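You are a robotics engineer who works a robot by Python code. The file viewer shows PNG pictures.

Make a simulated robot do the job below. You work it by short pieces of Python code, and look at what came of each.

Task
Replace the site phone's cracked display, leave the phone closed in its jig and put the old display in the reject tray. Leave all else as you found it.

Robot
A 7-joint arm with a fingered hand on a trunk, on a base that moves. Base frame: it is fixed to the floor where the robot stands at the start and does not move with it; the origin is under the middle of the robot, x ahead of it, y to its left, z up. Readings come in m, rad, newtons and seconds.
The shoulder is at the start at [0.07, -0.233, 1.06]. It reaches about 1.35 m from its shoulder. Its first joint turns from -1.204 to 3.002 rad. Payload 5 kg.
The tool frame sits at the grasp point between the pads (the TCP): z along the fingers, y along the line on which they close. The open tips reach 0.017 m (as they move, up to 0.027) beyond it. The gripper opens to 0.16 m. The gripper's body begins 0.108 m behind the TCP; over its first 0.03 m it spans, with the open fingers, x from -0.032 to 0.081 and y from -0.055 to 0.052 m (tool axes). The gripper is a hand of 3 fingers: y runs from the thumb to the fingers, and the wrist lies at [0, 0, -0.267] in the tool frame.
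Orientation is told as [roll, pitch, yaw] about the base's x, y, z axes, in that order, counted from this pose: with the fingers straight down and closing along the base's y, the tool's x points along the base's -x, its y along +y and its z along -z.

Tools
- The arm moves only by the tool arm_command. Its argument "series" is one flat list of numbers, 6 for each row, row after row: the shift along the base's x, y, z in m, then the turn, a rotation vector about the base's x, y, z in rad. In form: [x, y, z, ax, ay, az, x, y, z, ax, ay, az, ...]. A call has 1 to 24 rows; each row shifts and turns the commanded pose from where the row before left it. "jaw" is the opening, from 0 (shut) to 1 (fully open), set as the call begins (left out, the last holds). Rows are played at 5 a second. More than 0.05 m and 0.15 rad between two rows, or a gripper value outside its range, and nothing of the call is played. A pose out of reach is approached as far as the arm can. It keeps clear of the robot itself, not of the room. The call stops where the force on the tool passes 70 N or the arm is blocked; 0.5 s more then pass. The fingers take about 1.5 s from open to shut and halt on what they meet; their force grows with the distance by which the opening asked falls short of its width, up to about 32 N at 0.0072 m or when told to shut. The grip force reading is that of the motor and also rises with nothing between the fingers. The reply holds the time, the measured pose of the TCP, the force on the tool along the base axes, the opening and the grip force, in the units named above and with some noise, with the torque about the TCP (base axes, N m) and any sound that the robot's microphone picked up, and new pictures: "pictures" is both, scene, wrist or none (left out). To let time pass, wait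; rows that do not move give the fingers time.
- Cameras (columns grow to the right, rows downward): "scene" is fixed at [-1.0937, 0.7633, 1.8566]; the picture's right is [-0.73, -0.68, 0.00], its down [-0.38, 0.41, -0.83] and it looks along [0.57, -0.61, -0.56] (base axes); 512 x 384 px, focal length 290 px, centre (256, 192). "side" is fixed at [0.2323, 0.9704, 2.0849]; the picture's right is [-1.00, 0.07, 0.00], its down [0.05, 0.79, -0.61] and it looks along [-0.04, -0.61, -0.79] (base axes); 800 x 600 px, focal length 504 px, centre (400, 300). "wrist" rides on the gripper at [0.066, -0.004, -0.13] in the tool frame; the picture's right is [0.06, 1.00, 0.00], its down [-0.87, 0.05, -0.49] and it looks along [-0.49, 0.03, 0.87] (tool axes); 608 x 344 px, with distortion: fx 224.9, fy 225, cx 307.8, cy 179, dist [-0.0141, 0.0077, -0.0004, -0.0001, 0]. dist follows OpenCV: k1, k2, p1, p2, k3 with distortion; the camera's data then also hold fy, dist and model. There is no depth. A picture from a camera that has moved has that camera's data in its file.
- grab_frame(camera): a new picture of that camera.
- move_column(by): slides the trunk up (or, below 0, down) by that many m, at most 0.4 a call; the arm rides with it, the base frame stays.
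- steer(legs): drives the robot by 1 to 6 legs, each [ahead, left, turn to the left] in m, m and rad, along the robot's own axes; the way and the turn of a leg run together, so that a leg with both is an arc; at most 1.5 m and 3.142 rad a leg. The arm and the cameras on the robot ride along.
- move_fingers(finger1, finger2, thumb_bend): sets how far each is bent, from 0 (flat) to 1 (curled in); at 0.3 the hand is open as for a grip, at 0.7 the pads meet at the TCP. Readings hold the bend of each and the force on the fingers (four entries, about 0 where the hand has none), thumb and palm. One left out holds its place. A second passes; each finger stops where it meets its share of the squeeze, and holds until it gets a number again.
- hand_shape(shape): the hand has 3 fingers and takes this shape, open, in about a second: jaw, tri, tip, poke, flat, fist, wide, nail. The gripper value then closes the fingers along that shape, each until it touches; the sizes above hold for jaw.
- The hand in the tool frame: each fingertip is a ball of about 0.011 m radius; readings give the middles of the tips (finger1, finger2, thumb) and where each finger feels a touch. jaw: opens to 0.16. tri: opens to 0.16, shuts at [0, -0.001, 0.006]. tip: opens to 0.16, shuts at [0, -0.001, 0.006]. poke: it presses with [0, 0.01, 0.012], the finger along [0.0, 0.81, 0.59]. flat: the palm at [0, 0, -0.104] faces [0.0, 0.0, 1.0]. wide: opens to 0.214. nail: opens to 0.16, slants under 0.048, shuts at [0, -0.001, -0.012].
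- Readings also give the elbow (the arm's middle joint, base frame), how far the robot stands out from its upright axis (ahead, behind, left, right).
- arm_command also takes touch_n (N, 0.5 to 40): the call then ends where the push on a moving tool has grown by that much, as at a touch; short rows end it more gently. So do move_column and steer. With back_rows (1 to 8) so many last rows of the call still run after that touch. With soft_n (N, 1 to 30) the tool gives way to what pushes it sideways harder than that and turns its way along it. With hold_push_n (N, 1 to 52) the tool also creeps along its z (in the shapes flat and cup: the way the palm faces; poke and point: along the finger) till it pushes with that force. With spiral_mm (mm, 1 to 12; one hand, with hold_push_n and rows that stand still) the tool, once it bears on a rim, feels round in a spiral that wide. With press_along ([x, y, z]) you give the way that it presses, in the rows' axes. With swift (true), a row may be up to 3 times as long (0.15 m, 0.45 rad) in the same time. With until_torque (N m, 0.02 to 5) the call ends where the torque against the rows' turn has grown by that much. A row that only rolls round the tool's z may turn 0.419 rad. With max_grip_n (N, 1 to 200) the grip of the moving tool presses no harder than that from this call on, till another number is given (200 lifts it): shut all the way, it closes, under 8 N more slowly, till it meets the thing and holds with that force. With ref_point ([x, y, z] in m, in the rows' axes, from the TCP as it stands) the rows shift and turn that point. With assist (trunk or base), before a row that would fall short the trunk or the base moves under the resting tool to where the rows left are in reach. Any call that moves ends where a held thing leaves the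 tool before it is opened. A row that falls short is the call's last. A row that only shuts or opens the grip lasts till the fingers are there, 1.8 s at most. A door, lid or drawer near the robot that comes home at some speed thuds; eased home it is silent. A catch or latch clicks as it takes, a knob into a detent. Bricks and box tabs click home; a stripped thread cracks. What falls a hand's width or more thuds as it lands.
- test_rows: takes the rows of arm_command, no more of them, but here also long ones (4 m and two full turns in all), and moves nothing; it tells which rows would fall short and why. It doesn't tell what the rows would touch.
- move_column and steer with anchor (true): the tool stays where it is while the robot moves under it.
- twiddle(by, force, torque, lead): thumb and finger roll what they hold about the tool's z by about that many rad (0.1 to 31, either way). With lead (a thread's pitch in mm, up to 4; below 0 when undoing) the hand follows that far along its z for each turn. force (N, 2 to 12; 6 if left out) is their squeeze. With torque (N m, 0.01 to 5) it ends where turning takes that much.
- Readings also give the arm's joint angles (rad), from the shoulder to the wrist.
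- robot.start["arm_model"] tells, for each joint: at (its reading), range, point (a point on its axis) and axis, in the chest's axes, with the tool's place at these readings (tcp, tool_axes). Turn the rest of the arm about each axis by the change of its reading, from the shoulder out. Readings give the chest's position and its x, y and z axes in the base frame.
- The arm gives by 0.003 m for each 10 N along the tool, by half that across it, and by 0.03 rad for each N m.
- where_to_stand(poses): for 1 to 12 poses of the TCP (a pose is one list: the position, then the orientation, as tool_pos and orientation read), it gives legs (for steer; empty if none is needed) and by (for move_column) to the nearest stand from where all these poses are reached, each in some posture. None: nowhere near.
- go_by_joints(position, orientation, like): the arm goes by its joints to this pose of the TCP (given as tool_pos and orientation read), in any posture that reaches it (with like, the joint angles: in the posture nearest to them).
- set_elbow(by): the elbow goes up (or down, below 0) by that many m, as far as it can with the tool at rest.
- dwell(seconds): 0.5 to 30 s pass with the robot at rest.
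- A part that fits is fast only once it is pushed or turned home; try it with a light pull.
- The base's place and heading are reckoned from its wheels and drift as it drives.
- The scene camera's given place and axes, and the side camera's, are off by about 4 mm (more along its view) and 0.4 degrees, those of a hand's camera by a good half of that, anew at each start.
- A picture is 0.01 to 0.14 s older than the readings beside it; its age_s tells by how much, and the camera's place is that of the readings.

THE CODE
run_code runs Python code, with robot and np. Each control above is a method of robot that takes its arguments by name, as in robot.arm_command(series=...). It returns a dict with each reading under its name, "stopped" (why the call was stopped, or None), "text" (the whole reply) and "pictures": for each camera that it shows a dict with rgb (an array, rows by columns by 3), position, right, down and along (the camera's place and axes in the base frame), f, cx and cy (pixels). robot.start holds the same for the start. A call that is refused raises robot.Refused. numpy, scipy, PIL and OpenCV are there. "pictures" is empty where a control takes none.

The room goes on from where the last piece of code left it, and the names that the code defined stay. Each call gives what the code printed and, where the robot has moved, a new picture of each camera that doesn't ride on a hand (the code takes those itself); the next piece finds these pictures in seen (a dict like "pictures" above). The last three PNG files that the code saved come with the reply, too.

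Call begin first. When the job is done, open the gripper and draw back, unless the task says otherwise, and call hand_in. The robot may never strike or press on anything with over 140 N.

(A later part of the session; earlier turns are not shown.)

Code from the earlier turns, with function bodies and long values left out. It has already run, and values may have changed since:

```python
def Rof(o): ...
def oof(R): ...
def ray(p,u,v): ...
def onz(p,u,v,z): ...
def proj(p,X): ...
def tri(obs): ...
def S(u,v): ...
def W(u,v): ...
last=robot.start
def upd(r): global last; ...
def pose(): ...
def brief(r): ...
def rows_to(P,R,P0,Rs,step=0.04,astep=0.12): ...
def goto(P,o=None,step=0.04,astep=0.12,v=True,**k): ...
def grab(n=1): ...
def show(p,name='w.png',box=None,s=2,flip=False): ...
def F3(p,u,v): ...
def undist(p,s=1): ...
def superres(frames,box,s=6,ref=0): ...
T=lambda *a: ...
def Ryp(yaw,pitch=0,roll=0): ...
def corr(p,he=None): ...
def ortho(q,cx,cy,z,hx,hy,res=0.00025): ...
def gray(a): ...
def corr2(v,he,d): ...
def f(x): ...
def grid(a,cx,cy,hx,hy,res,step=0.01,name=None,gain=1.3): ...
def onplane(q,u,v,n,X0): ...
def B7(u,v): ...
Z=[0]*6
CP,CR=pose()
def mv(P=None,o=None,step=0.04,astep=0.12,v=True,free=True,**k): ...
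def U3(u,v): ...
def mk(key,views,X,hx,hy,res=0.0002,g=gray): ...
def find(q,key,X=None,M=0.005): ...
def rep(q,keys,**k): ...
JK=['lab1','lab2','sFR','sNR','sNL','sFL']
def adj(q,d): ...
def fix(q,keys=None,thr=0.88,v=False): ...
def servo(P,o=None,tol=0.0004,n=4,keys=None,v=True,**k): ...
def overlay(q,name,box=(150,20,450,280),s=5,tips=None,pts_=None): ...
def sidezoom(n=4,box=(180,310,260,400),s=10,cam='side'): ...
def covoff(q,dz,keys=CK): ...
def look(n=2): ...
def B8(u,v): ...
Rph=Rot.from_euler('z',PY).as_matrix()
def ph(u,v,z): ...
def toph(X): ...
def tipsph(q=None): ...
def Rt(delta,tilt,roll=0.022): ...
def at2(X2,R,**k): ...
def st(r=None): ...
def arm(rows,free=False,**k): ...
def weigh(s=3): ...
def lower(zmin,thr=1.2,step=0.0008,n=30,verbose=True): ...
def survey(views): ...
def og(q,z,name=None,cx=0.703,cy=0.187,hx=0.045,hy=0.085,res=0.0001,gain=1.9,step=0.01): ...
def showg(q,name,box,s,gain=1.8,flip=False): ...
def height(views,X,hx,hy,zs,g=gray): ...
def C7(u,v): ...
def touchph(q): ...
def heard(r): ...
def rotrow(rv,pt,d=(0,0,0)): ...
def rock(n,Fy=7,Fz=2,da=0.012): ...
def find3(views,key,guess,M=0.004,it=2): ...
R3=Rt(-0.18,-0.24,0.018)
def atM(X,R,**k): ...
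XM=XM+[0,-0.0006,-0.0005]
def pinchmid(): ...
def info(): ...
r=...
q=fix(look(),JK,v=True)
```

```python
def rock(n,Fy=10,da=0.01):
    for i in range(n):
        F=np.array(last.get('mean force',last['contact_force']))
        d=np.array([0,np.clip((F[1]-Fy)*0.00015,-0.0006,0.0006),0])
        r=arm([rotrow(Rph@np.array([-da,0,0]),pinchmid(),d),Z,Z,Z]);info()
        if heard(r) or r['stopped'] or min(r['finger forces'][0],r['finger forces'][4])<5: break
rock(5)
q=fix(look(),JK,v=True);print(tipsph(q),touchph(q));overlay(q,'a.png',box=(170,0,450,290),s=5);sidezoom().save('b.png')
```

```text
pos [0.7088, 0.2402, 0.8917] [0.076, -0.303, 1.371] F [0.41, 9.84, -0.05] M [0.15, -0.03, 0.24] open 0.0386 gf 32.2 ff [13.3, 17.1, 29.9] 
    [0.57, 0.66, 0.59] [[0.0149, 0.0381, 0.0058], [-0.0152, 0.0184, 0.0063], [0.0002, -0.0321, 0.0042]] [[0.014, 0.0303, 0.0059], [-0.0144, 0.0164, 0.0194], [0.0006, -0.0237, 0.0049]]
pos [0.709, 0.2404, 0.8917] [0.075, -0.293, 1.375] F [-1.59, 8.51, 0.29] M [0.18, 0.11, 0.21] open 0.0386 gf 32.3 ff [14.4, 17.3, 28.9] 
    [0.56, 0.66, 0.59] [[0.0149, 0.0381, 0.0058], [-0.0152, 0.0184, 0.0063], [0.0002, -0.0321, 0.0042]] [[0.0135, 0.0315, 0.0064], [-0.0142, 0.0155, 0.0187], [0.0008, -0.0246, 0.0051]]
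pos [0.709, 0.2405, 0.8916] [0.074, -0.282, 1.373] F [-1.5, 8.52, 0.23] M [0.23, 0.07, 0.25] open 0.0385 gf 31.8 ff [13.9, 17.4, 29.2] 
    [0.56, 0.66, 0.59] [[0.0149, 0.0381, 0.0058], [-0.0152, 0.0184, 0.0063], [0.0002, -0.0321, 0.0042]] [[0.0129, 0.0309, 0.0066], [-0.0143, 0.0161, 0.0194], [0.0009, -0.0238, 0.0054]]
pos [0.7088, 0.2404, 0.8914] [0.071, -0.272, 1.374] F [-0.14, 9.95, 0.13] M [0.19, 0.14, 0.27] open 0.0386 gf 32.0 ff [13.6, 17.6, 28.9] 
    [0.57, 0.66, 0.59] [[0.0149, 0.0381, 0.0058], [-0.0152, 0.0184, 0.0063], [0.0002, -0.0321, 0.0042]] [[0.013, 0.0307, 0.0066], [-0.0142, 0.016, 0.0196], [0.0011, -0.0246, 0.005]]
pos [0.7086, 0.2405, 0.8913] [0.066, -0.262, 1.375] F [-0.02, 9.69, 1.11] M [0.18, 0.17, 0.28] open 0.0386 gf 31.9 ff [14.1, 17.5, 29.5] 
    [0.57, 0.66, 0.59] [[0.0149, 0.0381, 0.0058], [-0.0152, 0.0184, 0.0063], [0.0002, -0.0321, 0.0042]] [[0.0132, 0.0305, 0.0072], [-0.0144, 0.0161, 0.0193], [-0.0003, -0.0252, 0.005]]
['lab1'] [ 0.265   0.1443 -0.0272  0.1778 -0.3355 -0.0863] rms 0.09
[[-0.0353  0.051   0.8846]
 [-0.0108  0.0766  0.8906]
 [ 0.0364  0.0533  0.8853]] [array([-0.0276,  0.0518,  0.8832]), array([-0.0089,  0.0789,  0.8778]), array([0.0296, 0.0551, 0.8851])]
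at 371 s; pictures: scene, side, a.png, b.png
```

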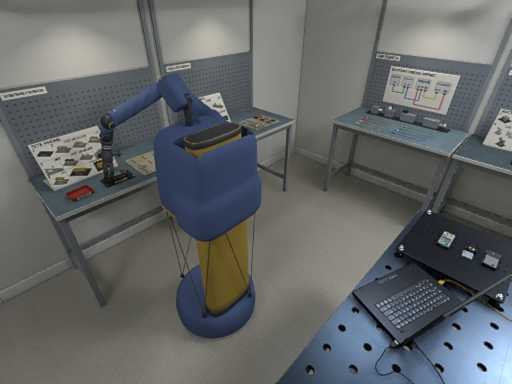

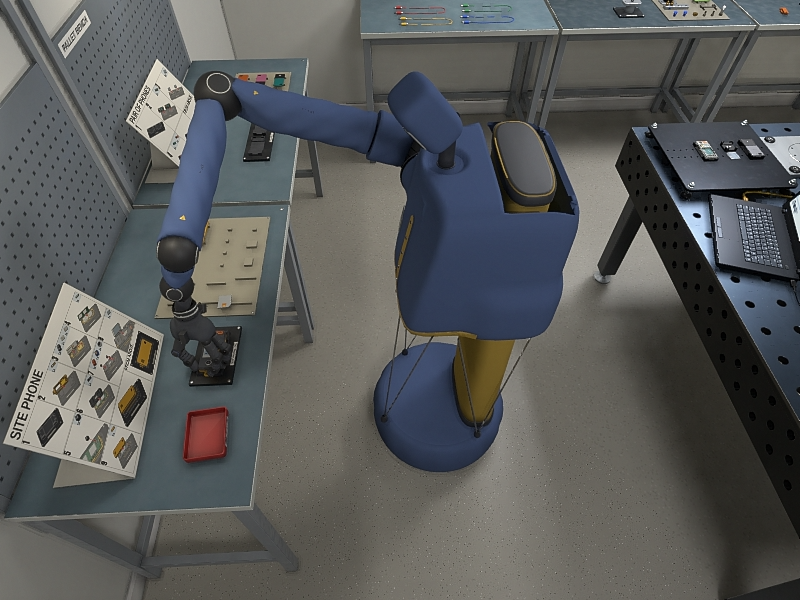

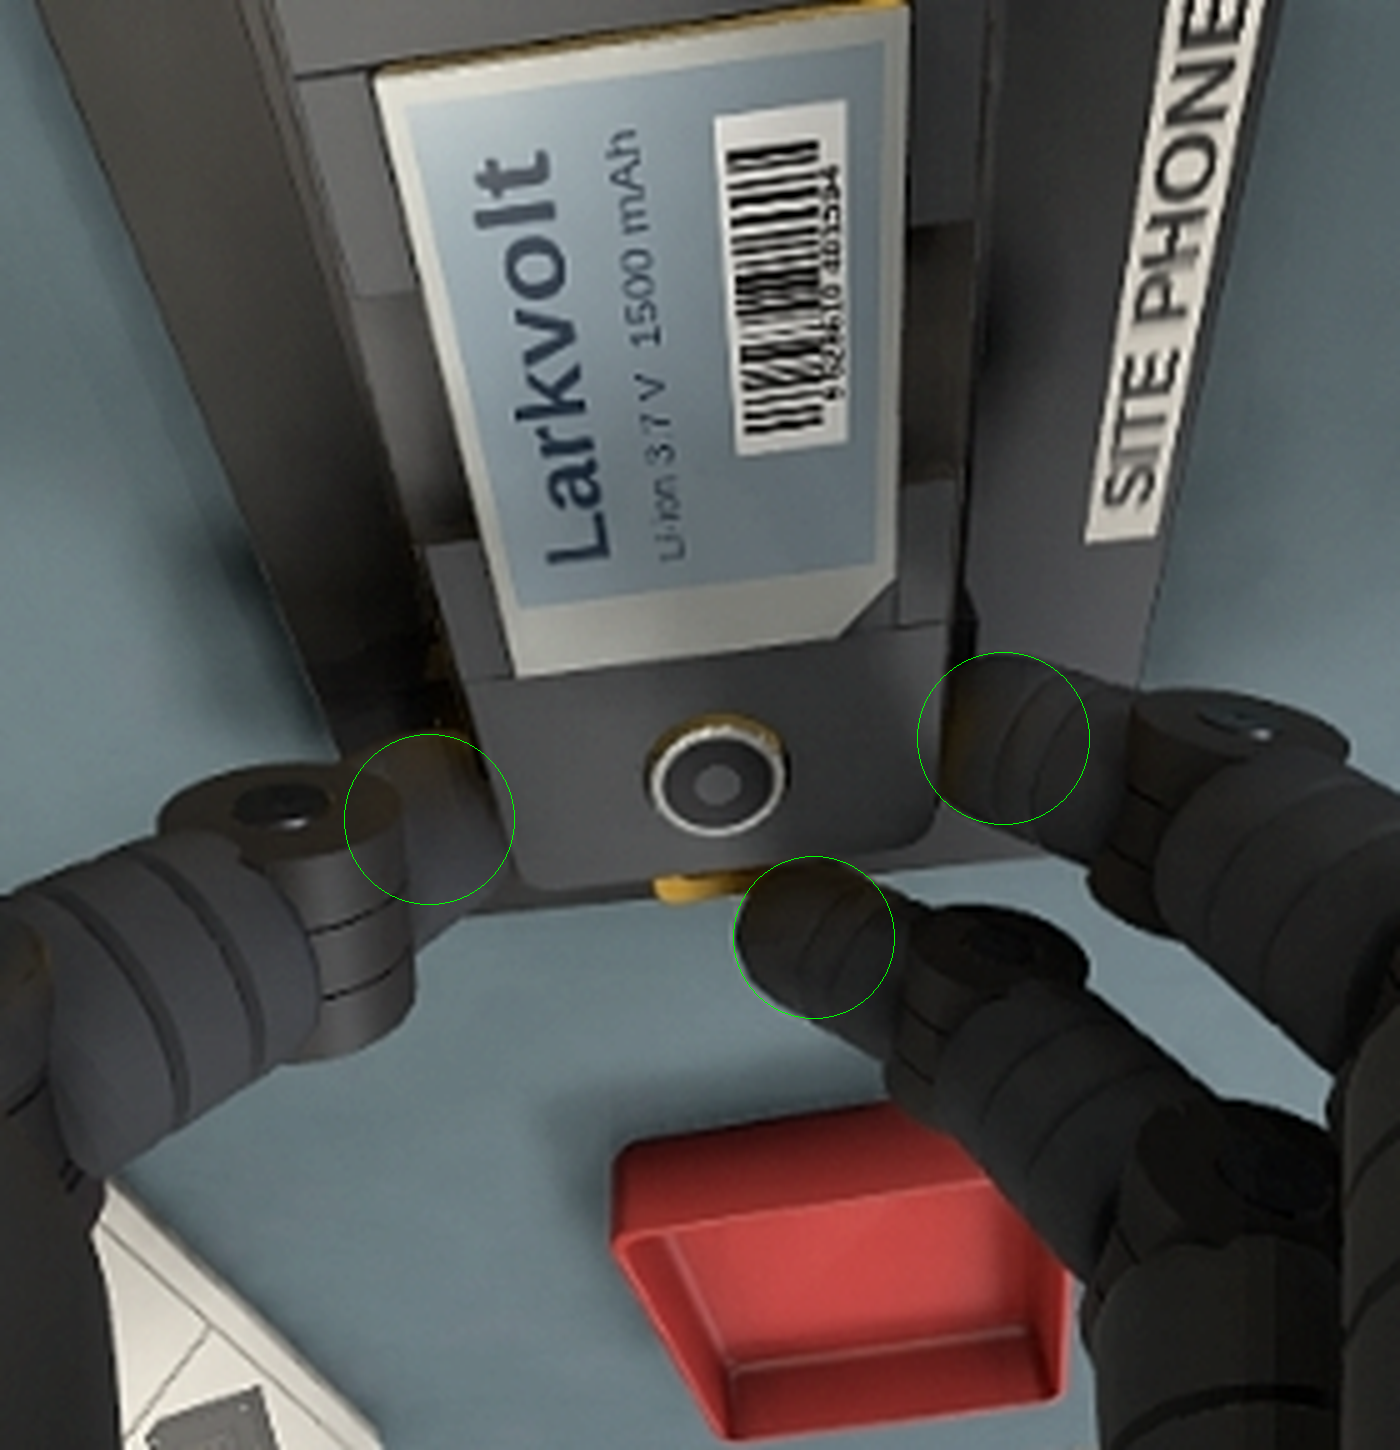

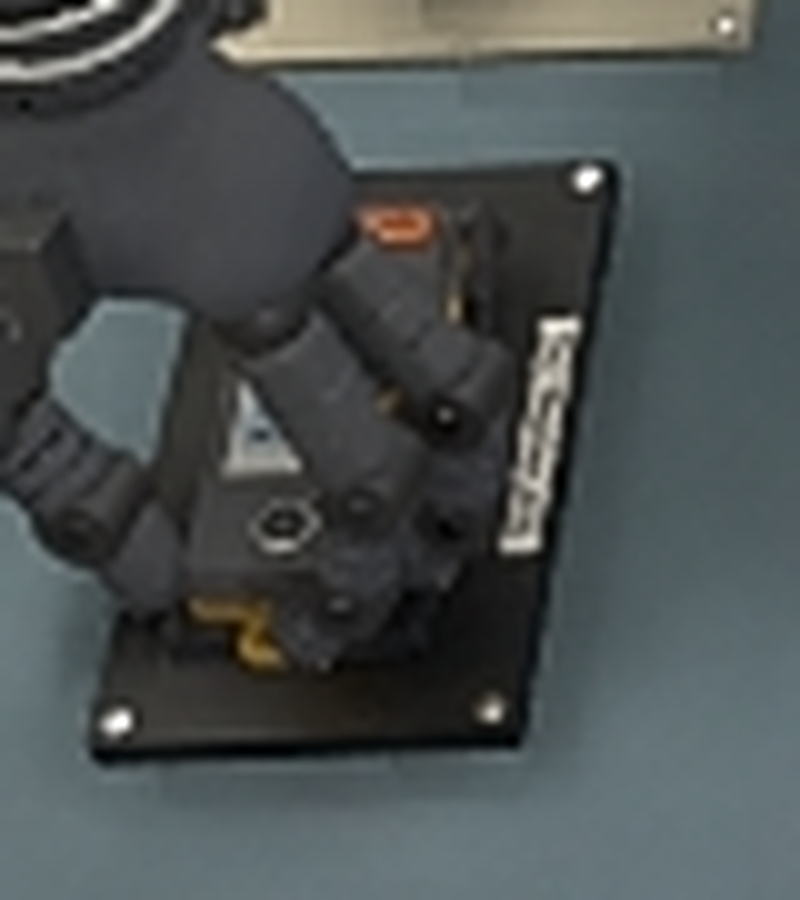

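```python
rock(6,Fy=11,da=0.015)
q=fix(look(),JK,v=True);print(tipsph(q),touchph(q));overlay(q,'a.png',box=(170,0,450,290),s=5);sidezoom().save('b.png')
```

```text
pos [0.7088, 0.2405, 0.8922] [0.069, -0.253, 1.376] F [-0.13, 9.5, 0.86] M [0.23, 0.14, 0.27] open 0.0387 gf 32.6 ff [14.6, 17.7, 29.7] 
    [0.57, 0.66, 0.59] [[0.0149, 0.0381, 0.0058], [-0.0152, 0.0184, 0.0063], [0.0002, -0.0321, 0.0042]] [[0.0134, 0.0313, 0.0068], [-0.0137, 0.0159, 0.0193], [0.0009, -0.0258, 0.0046]]
pos [0.7088, 0.2406, 0.8921] [0.064, -0.237, 1.379] F [-0.67, 10.64, 0.36] M [0.2, 0.12, 0.28] open 0.0387 gf 31.3 ff [13.8, 18.0, 29.4] 
    [0.57, 0.66, 0.59] [[0.0149, 0.0381, 0.0058], [-0.0152, 0.0184, 0.0063], [0.0002, -0.0321, 0.0042]] [[0.0138, 0.0312, 0.0075], [-0.0149, 0.0161, 0.019], [0.0012, -0.0245, 0.0048]]
pos [0.7089, 0.2407, 0.8922] [0.063, -0.226, 1.38] F [-1.36, 10.53, 0.09] M [0.26, 0.13, 0.23] open 0.0386 gf 31.7 ff [13.9, 18.3, 29.1] 
    [0.57, 0.66, 0.59] [[0.0149, 0.0381, 0.0058], [-0.0152, 0.0184, 0.0063], [0.0002, -0.0321, 0.0042]] [[0.0129, 0.0306, 0.0085], [-0.0144, 0.0157, 0.0193], [0.001, -0.025, 0.0047]]
pos [0.7089, 0.2408, 0.8921] [0.058, -0.204, 1.382] F [-1.35, 10.42, -0.39] M [0.2, 0.06, 0.27] open 0.0385 gf 31.9 ff [13.6, 19.5, 28.7] 
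    [0.57, 0.66, 0.59] [[0.0149, 0.0381, 0.0058], [-0.0152, 0.0184, 0.0063], [0.0002, -0.0328, 0.0052]] [[0.0134, 0.0317, 0.0077], [-0.0153, 0.0161, 0.0191], [0.0008, -0.0252, 0.0049]]
pos [0.7088, 0.2409, 0.8921] [0.055, -0.196, 1.383] F [-1.61, 10.95, 0.14] M [0.25, 0.1, 0.22] open 0.0384 gf 31.9 ff [13.4, 19.7, 28.5] 
    [0.57, 0.66, 0.59] [[0.0149, 0.0381, 0.0058], [-0.0152, 0.0184, 0.0063], [0.0002, -0.0328, 0.0052]] [[0.0126, 0.0313, 0.0085], [-0.0148, 0.0163, 0.0194], [0.001, -0.0245, 0.0043]]
pos [0.7087, 0.2409, 0.8919] [0.056, -0.18, 1.382] F [-0.8, 10.16, 0.5] M [0.22, 0.03, 0.23] open 0.0384 gf 32.4 ff [12.9, 19.9, 30.1] 
    [0.57, 0.66, 0.59] [[0.0149, 0.0381, 0.0058], [-0.0147, 0.0171, 0.0071], [0.0002, -0.0328, 0.0052]] [[0.0128, 0.0311, 0.007], [-0.0149, 0.0168, 0.0198], [0.0013, -0.0253, 0.0057]]
['lab1'] [-0.2158 -0.0545  0.0578 -0.1097  0.3519 -0.0695] rms 0.07
[[-0.0354  0.0506  0.8851]
 [-0.0098  0.0762  0.888 ]
 [ 0.0369  0.0535  0.8845]] [array([-0.0282,  0.0518,  0.8839]), array([-0.0098,  0.0788,  0.8756]), array([0.0293, 0.0537, 0.8842])]
at 377 s; pictures: scene, side, a.png, b.png
```

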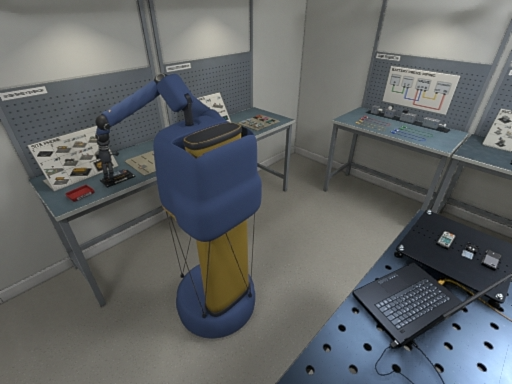

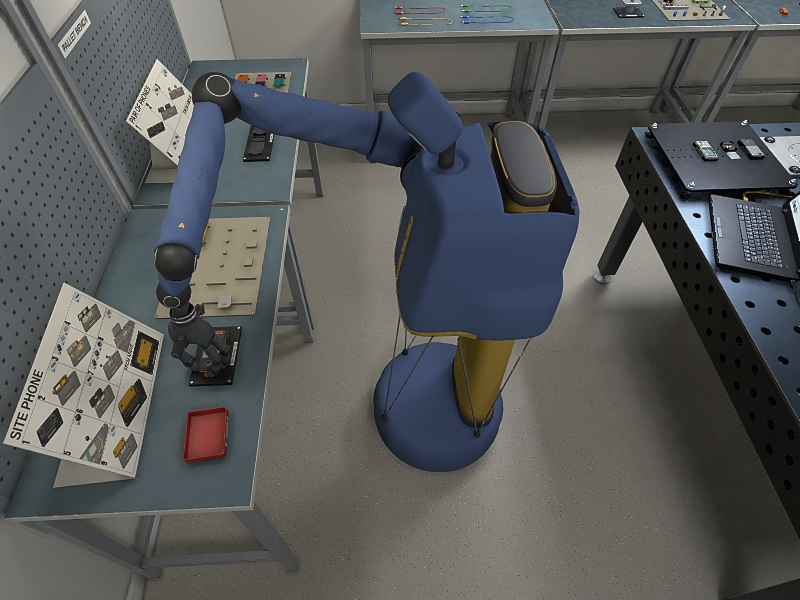

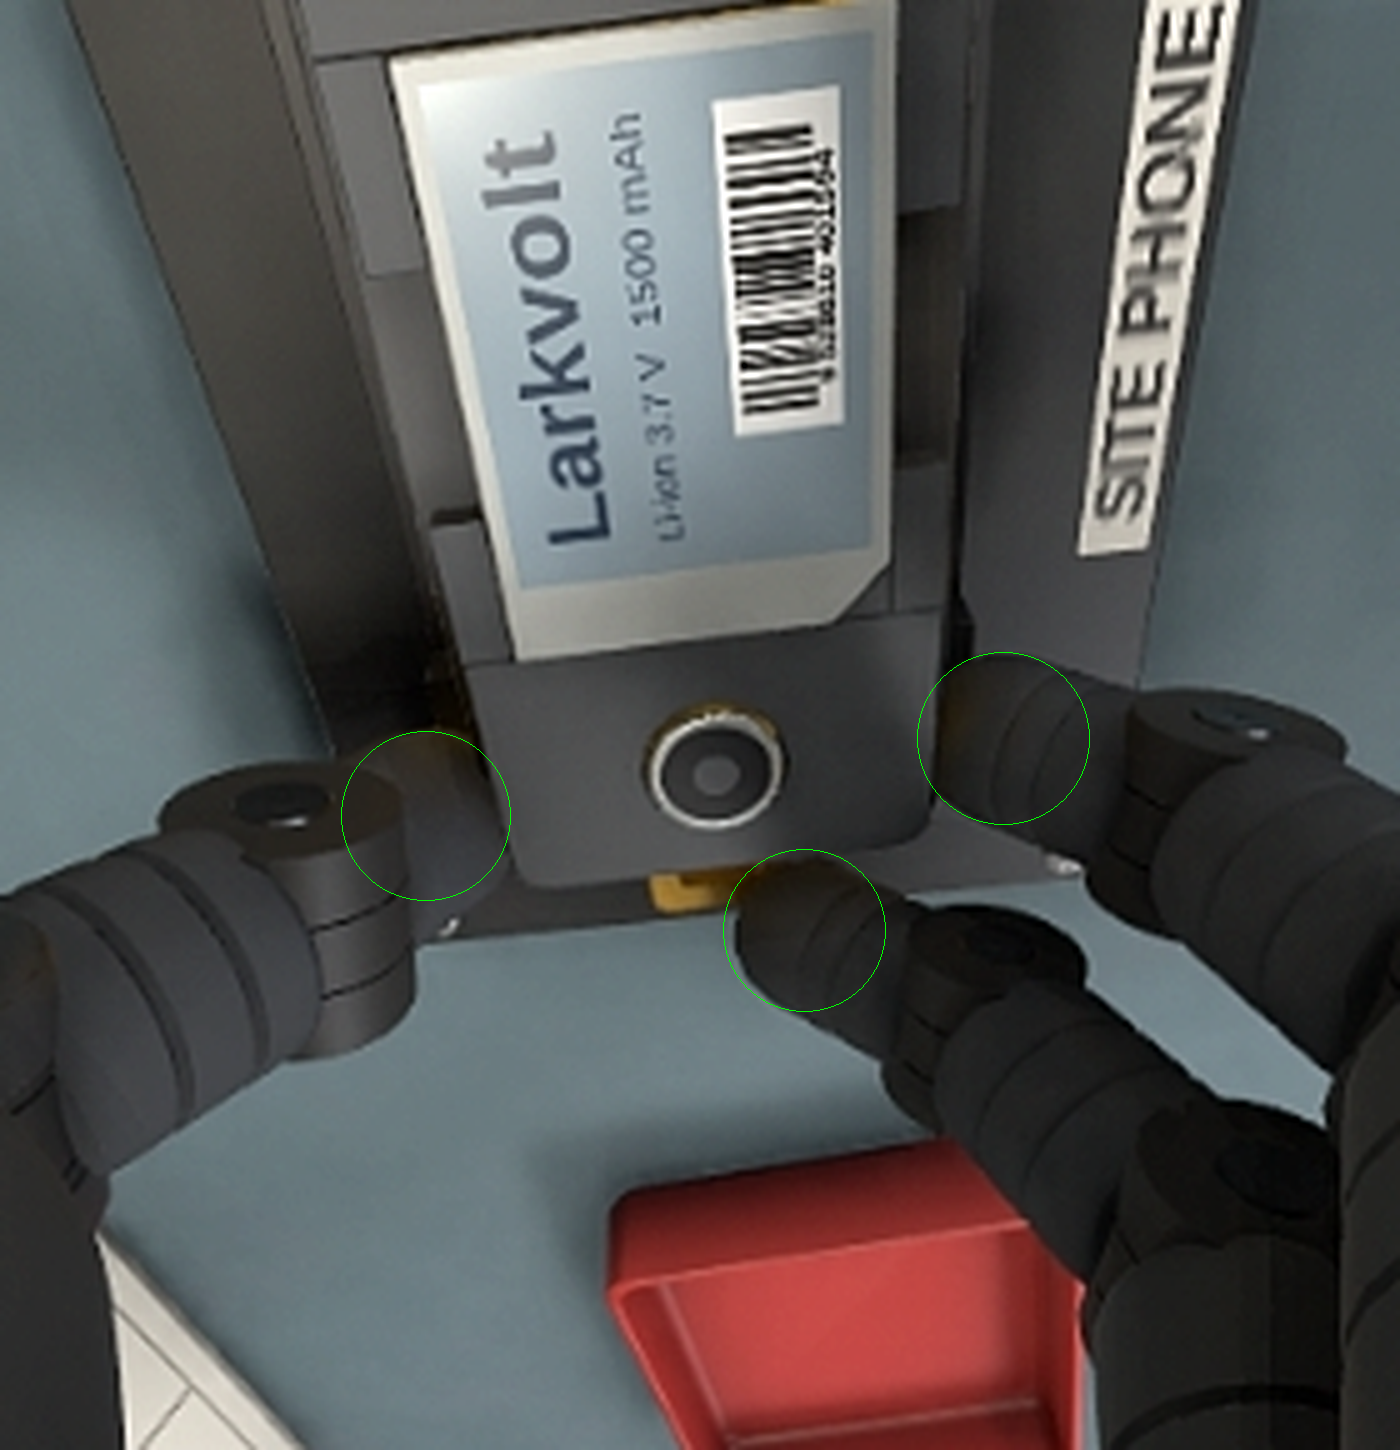

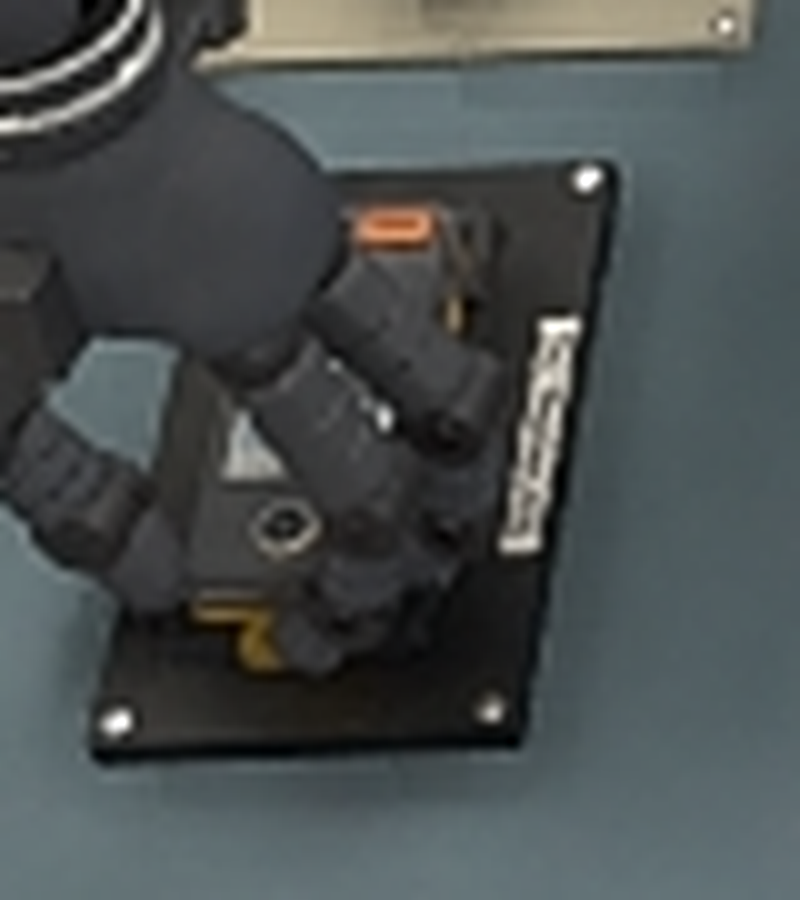

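```python
r=upd(robot.move_fingers(finger2=0.60));info()
for i in range(4):
    F=np.array(last['mean force']); d=np.array([0,np.clip((F[1]-6)*0.00015,-0.0006,0.0006),0])
    r=arm([rotrow(Rph@np.array([0.045,0,0]),pinchmid(),d),Z,Z,Z]);info()
r=upd(robot.move_fingers(finger2=0.70));info()
r=upd(robot.move_fingers(finger2=0.78));info()
q=fix(look(),JK,v=True);print(tipsph(q),touchph(q));overlay(q,'a.png',box=(170,0,450,290),s=5);sidezoom().save('b.png')
```

```text
pos [0.7124, 0.2401, 0.8912] [0.049, -0.174, 1.372] F [4.65, 8.72, 0.41] M [0.07, -0.1, 0.07] open 0.057 gf 21.7 ff [18.2, 0.0, 25.4] 
    [0.55, 0.6, 0.61] [[0.0148, 0.0415, 0.0055], [-0.0146, 0.0311, 0.0069], [-0.0001, -0.03, 0.0046]] [[0.0135, 0.0338, 0.0069], None, [0.0023, -0.0206, 0.0048]]
pos [0.7113, 0.2388, 0.8914] [0.054, -0.214, 1.377] F [6.15, 7.69, 0.38] M [0.04, -0.08, 0.07] open 0.057 gf 21.2 ff [18.1, 0.0, 24.3] 
    [0.55, 0.6, 0.61] [[0.0148, 0.0415, 0.0055], [-0.0157, 0.0299, 0.0068], [0.0001, -0.0298, 0.004]] [[0.0143, 0.0338, 0.0058], None, [0.0021, -0.0209, 0.0052]]
pos [0.7113, 0.2386, 0.8916] [0.059, -0.262, 1.369] F [6.44, 6.71, 0.6] M [0.03, -0.06, 0.13] open 0.057 gf 21.7 ff [18.1, 0.0, 24.4] 
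    [0.55, 0.6, 0.61] [[0.0148, 0.0415, 0.0055], [-0.0157, 0.0299, 0.0068], [0.0001, -0.0298, 0.004]] [[0.0139, 0.0342, 0.0064], None, [0.0018, -0.0205, 0.005]]
pos [0.7125, 0.2384, 0.8926] [0.071, -0.302, 1.369] F [5.23, 7.52, 0.04] M [0.02, -0.1, 0.09] open 0.057 gf 21.7 ff [18.5, 0.1, 23.7] 
    [0.55, 0.6, 0.61] [[0.0148, 0.0415, 0.0055], [-0.0157, 0.0299, 0.0068], [0.0001, -0.0298, 0.004]] [[0.0139, 0.0339, 0.0061], None, [0.0018, -0.0212, 0.0047]]
pos [0.7124, 0.2382, 0.8931] [0.079, -0.346, 1.362] F [5.98, 6.24, -0.12] M [-0.01, -0.07, 0.14] open 0.057 gf 20.7 ff [18.2, 0.1, 24.1] 
    [0.55, 0.6, 0.61] [[0.0148, 0.0415, 0.0055], [-0.0157, 0.0299, 0.0068], [0.0001, -0.0298, 0.004]] [[0.0136, 0.0344, 0.0062], None, [0.0027, -0.0204, 0.0047]]
pos [0.7107, 0.2384, 0.8929] [0.081, -0.348, 1.368] F [5.41, 5.93, 0.29] M [0.03, 0.0, 0.36] open 0.0569 gf 26.3 ff [15.9, 8.6, 27.8] 
    [0.55, 0.65, 0.61] [[0.0147, 0.0399, 0.0064], [-0.0156, 0.0191, 0.0089], [0.0005, -0.03, 0.0053]] [[0.0147, 0.0331, 0.0057], [-0.0115, 0.0176, 0.021], [0.0026, -0.0224, 0.0055]]
pos [0.7105, 0.2386, 0.8929] [0.081, -0.348, 1.368] F [3.61, 5.67, 0.26] M [0.04, -0.08, 0.32] open 0.057 gf 26.6 ff [16.0, 8.9, 28.5] 
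    [0.55, 0.65, 0.6] [[0.0147, 0.0399, 0.0064], [-0.0156, 0.0191, 0.0089], [0.0005, -0.03, 0.0053]] [[0.0141, 0.0328, 0.0058], [-0.0109, 0.0173, 0.0207], [0.0018, -0.0225, 0.005]]
['lab1'] [ 1.7811  1.0015  0.0813  0.7271 -0.7951 -0.8943] rms 0.35
[[-0.0353  0.0504  0.8844]
 [-0.0095  0.0759  0.8909]
 [ 0.036   0.052   0.885 ]] [array([-0.0282,  0.0497,  0.8847]), array([-0.0088,  0.0755,  0.8781]), array([0.0284, 0.0519, 0.8854])]
at 383 s; pictures: scene, side, a.png, b.png
```

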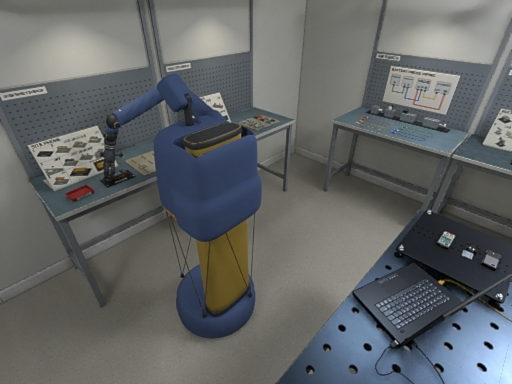

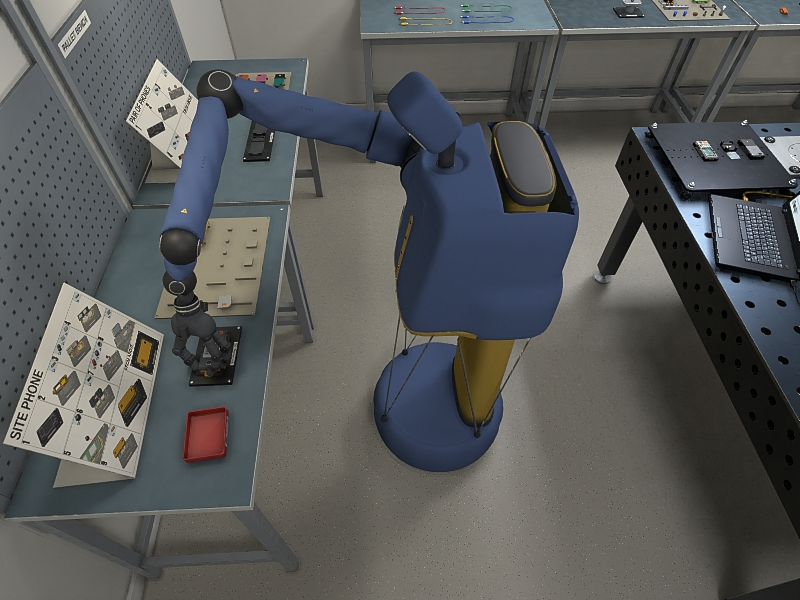

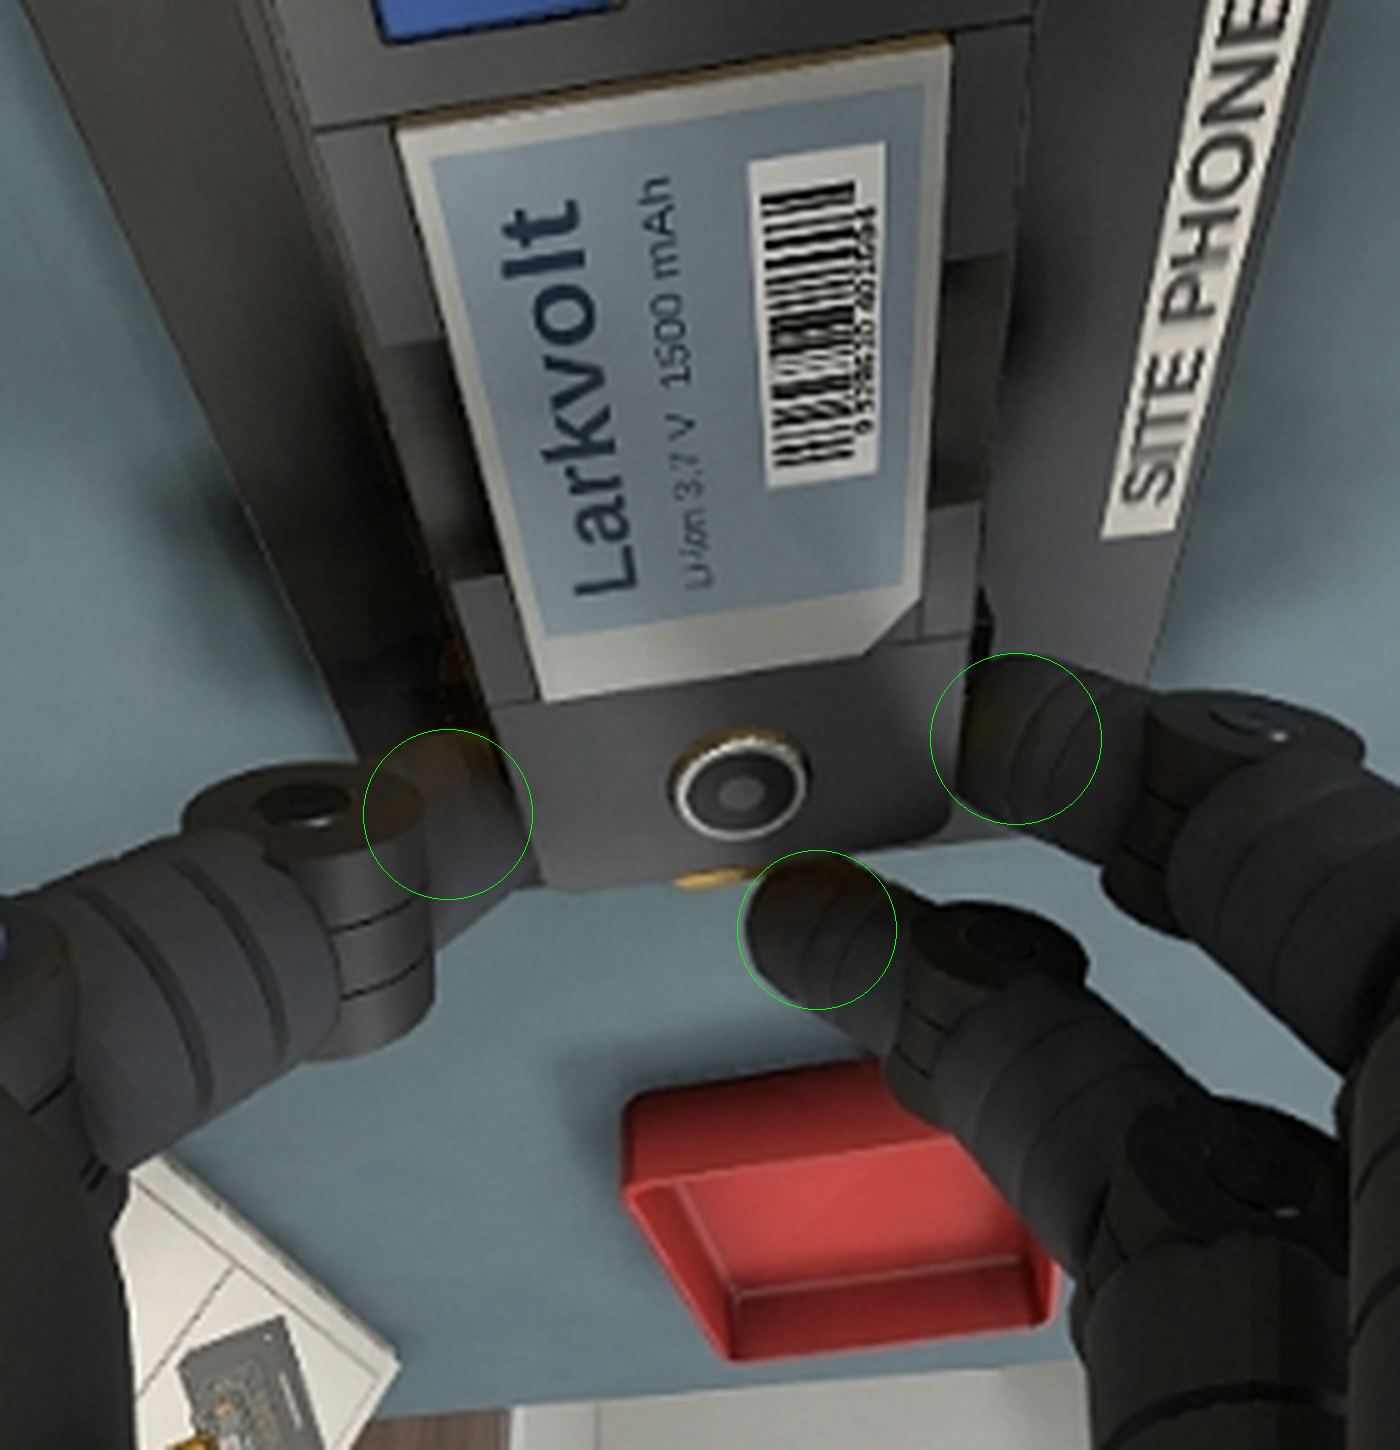

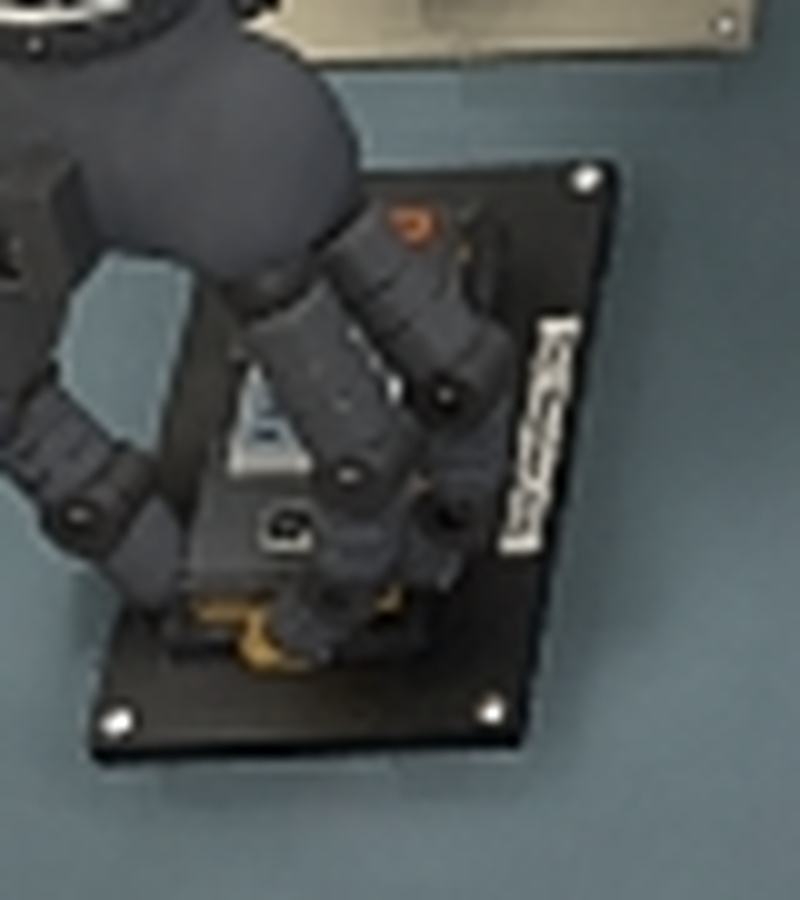

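```python
r=upd(robot.move_fingers(finger2=0.61));info()
for i in range(3):
    F=np.array(last['mean force']); d=np.array([0,np.clip((F[1]-6)*0.00015,-0.0006,0.0006),0])
    r=arm([rotrow(Rph@np.array([0.04,0,0]),pinchmid(),d),Z,Z,Z]);info()
r=upd(robot.move_fingers(finger2=0.78));info()
q=fix(look(),JK,v=True);print(tipsph(q),touchph(q));overlay(q,'a.png',box=(170,0,450,290),s=5);sidezoom().save('b.png')
```

```text
pos [0.7112, 0.2384, 0.8928] [0.079, -0.349, 1.363] F [4.09, 6.09, -0.05] M [0.02, -0.06, 0.12] open 0.057 gf 21.0 ff [19.1, 0.0, 23.7] 
    [0.55, 0.61, 0.61] [[0.0147, 0.0399, 0.0064], [-0.0145, 0.0262, 0.0093], [0.0005, -0.03, 0.0053]] [[0.0147, 0.0334, 0.0062], None, [0.002, -0.0209, 0.004]]
pos [0.7115, 0.2372, 0.8924] [0.088, -0.385, 1.364] F [4.71, 6.64, 0.38] M [-0.01, -0.05, 0.07] open 0.057 gf 21.4 ff [19.0, 0.0, 23.8] 
    [0.55, 0.62, 0.61] [[0.0149, 0.0415, 0.0064], [-0.0152, 0.0262, 0.009], [0.0005, -0.03, 0.0053]] [[0.0143, 0.0334, 0.0058], None, [0.0016, -0.0207, 0.0047]]
pos [0.7116, 0.2368, 0.8927] [0.095, -0.423, 1.361] F [4.03, 7.44, 0.48] M [-0.02, -0.02, 0.06] open 0.057 gf 21.2 ff [19.0, 0.1, 23.2] 
    [0.55, 0.62, 0.61] [[0.0149, 0.0415, 0.0064], [-0.0152, 0.0262, 0.009], [-0.0001, -0.0299, 0.004]] [[0.0138, 0.0336, 0.006], None, [0.0016, -0.0208, 0.0049]]
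pos [0.7111, 0.2366, 0.8923] [0.103, -0.46, 1.358] F [5.2, 6.23, 1.94] M [0.01, 0.0, 0.09] open 0.057 gf 21.2 ff [18.5, 0.1, 23.9] 
    [0.55, 0.62, 0.61] [[0.0149, 0.0415, 0.0064], [-0.0152, 0.0262, 0.009], [-0.0001, -0.0299, 0.004]] [[0.0142, 0.0337, 0.0061], None, [0.0027, -0.0207, 0.005]]
pos [0.7112, 0.2366, 0.8923] [0.103, -0.46, 1.358] F [5.25, 6.09, 1.36] M [-0.02, 0.0, 0.05] open 0.057 gf 21.7 ff [18.6, 0.0, 24.0] 
    [0.55, 0.78, 0.61] [[0.0149, 0.0415, 0.0064], [-0.0143, -0.005, -0.0056], [-0.0001, -0.0299, 0.004]] [[0.014, 0.0339, 0.0066], None, [0.0024, -0.0209, 0.005]]
['lab1'] [ 1.0332 -0.5353 -1.0507  0.0204 -2.672   1.6716] rms 0.39
[[-0.0361  0.0504  0.8842]
 [ 0.0148  0.0637  0.9037]
 [ 0.0368  0.0519  0.8866]] [array([-0.0285,  0.0502,  0.8837]), None, array([0.0275, 0.0515, 0.8854])]
at 388 s; pictures: scene, side, a.png, b.png
```

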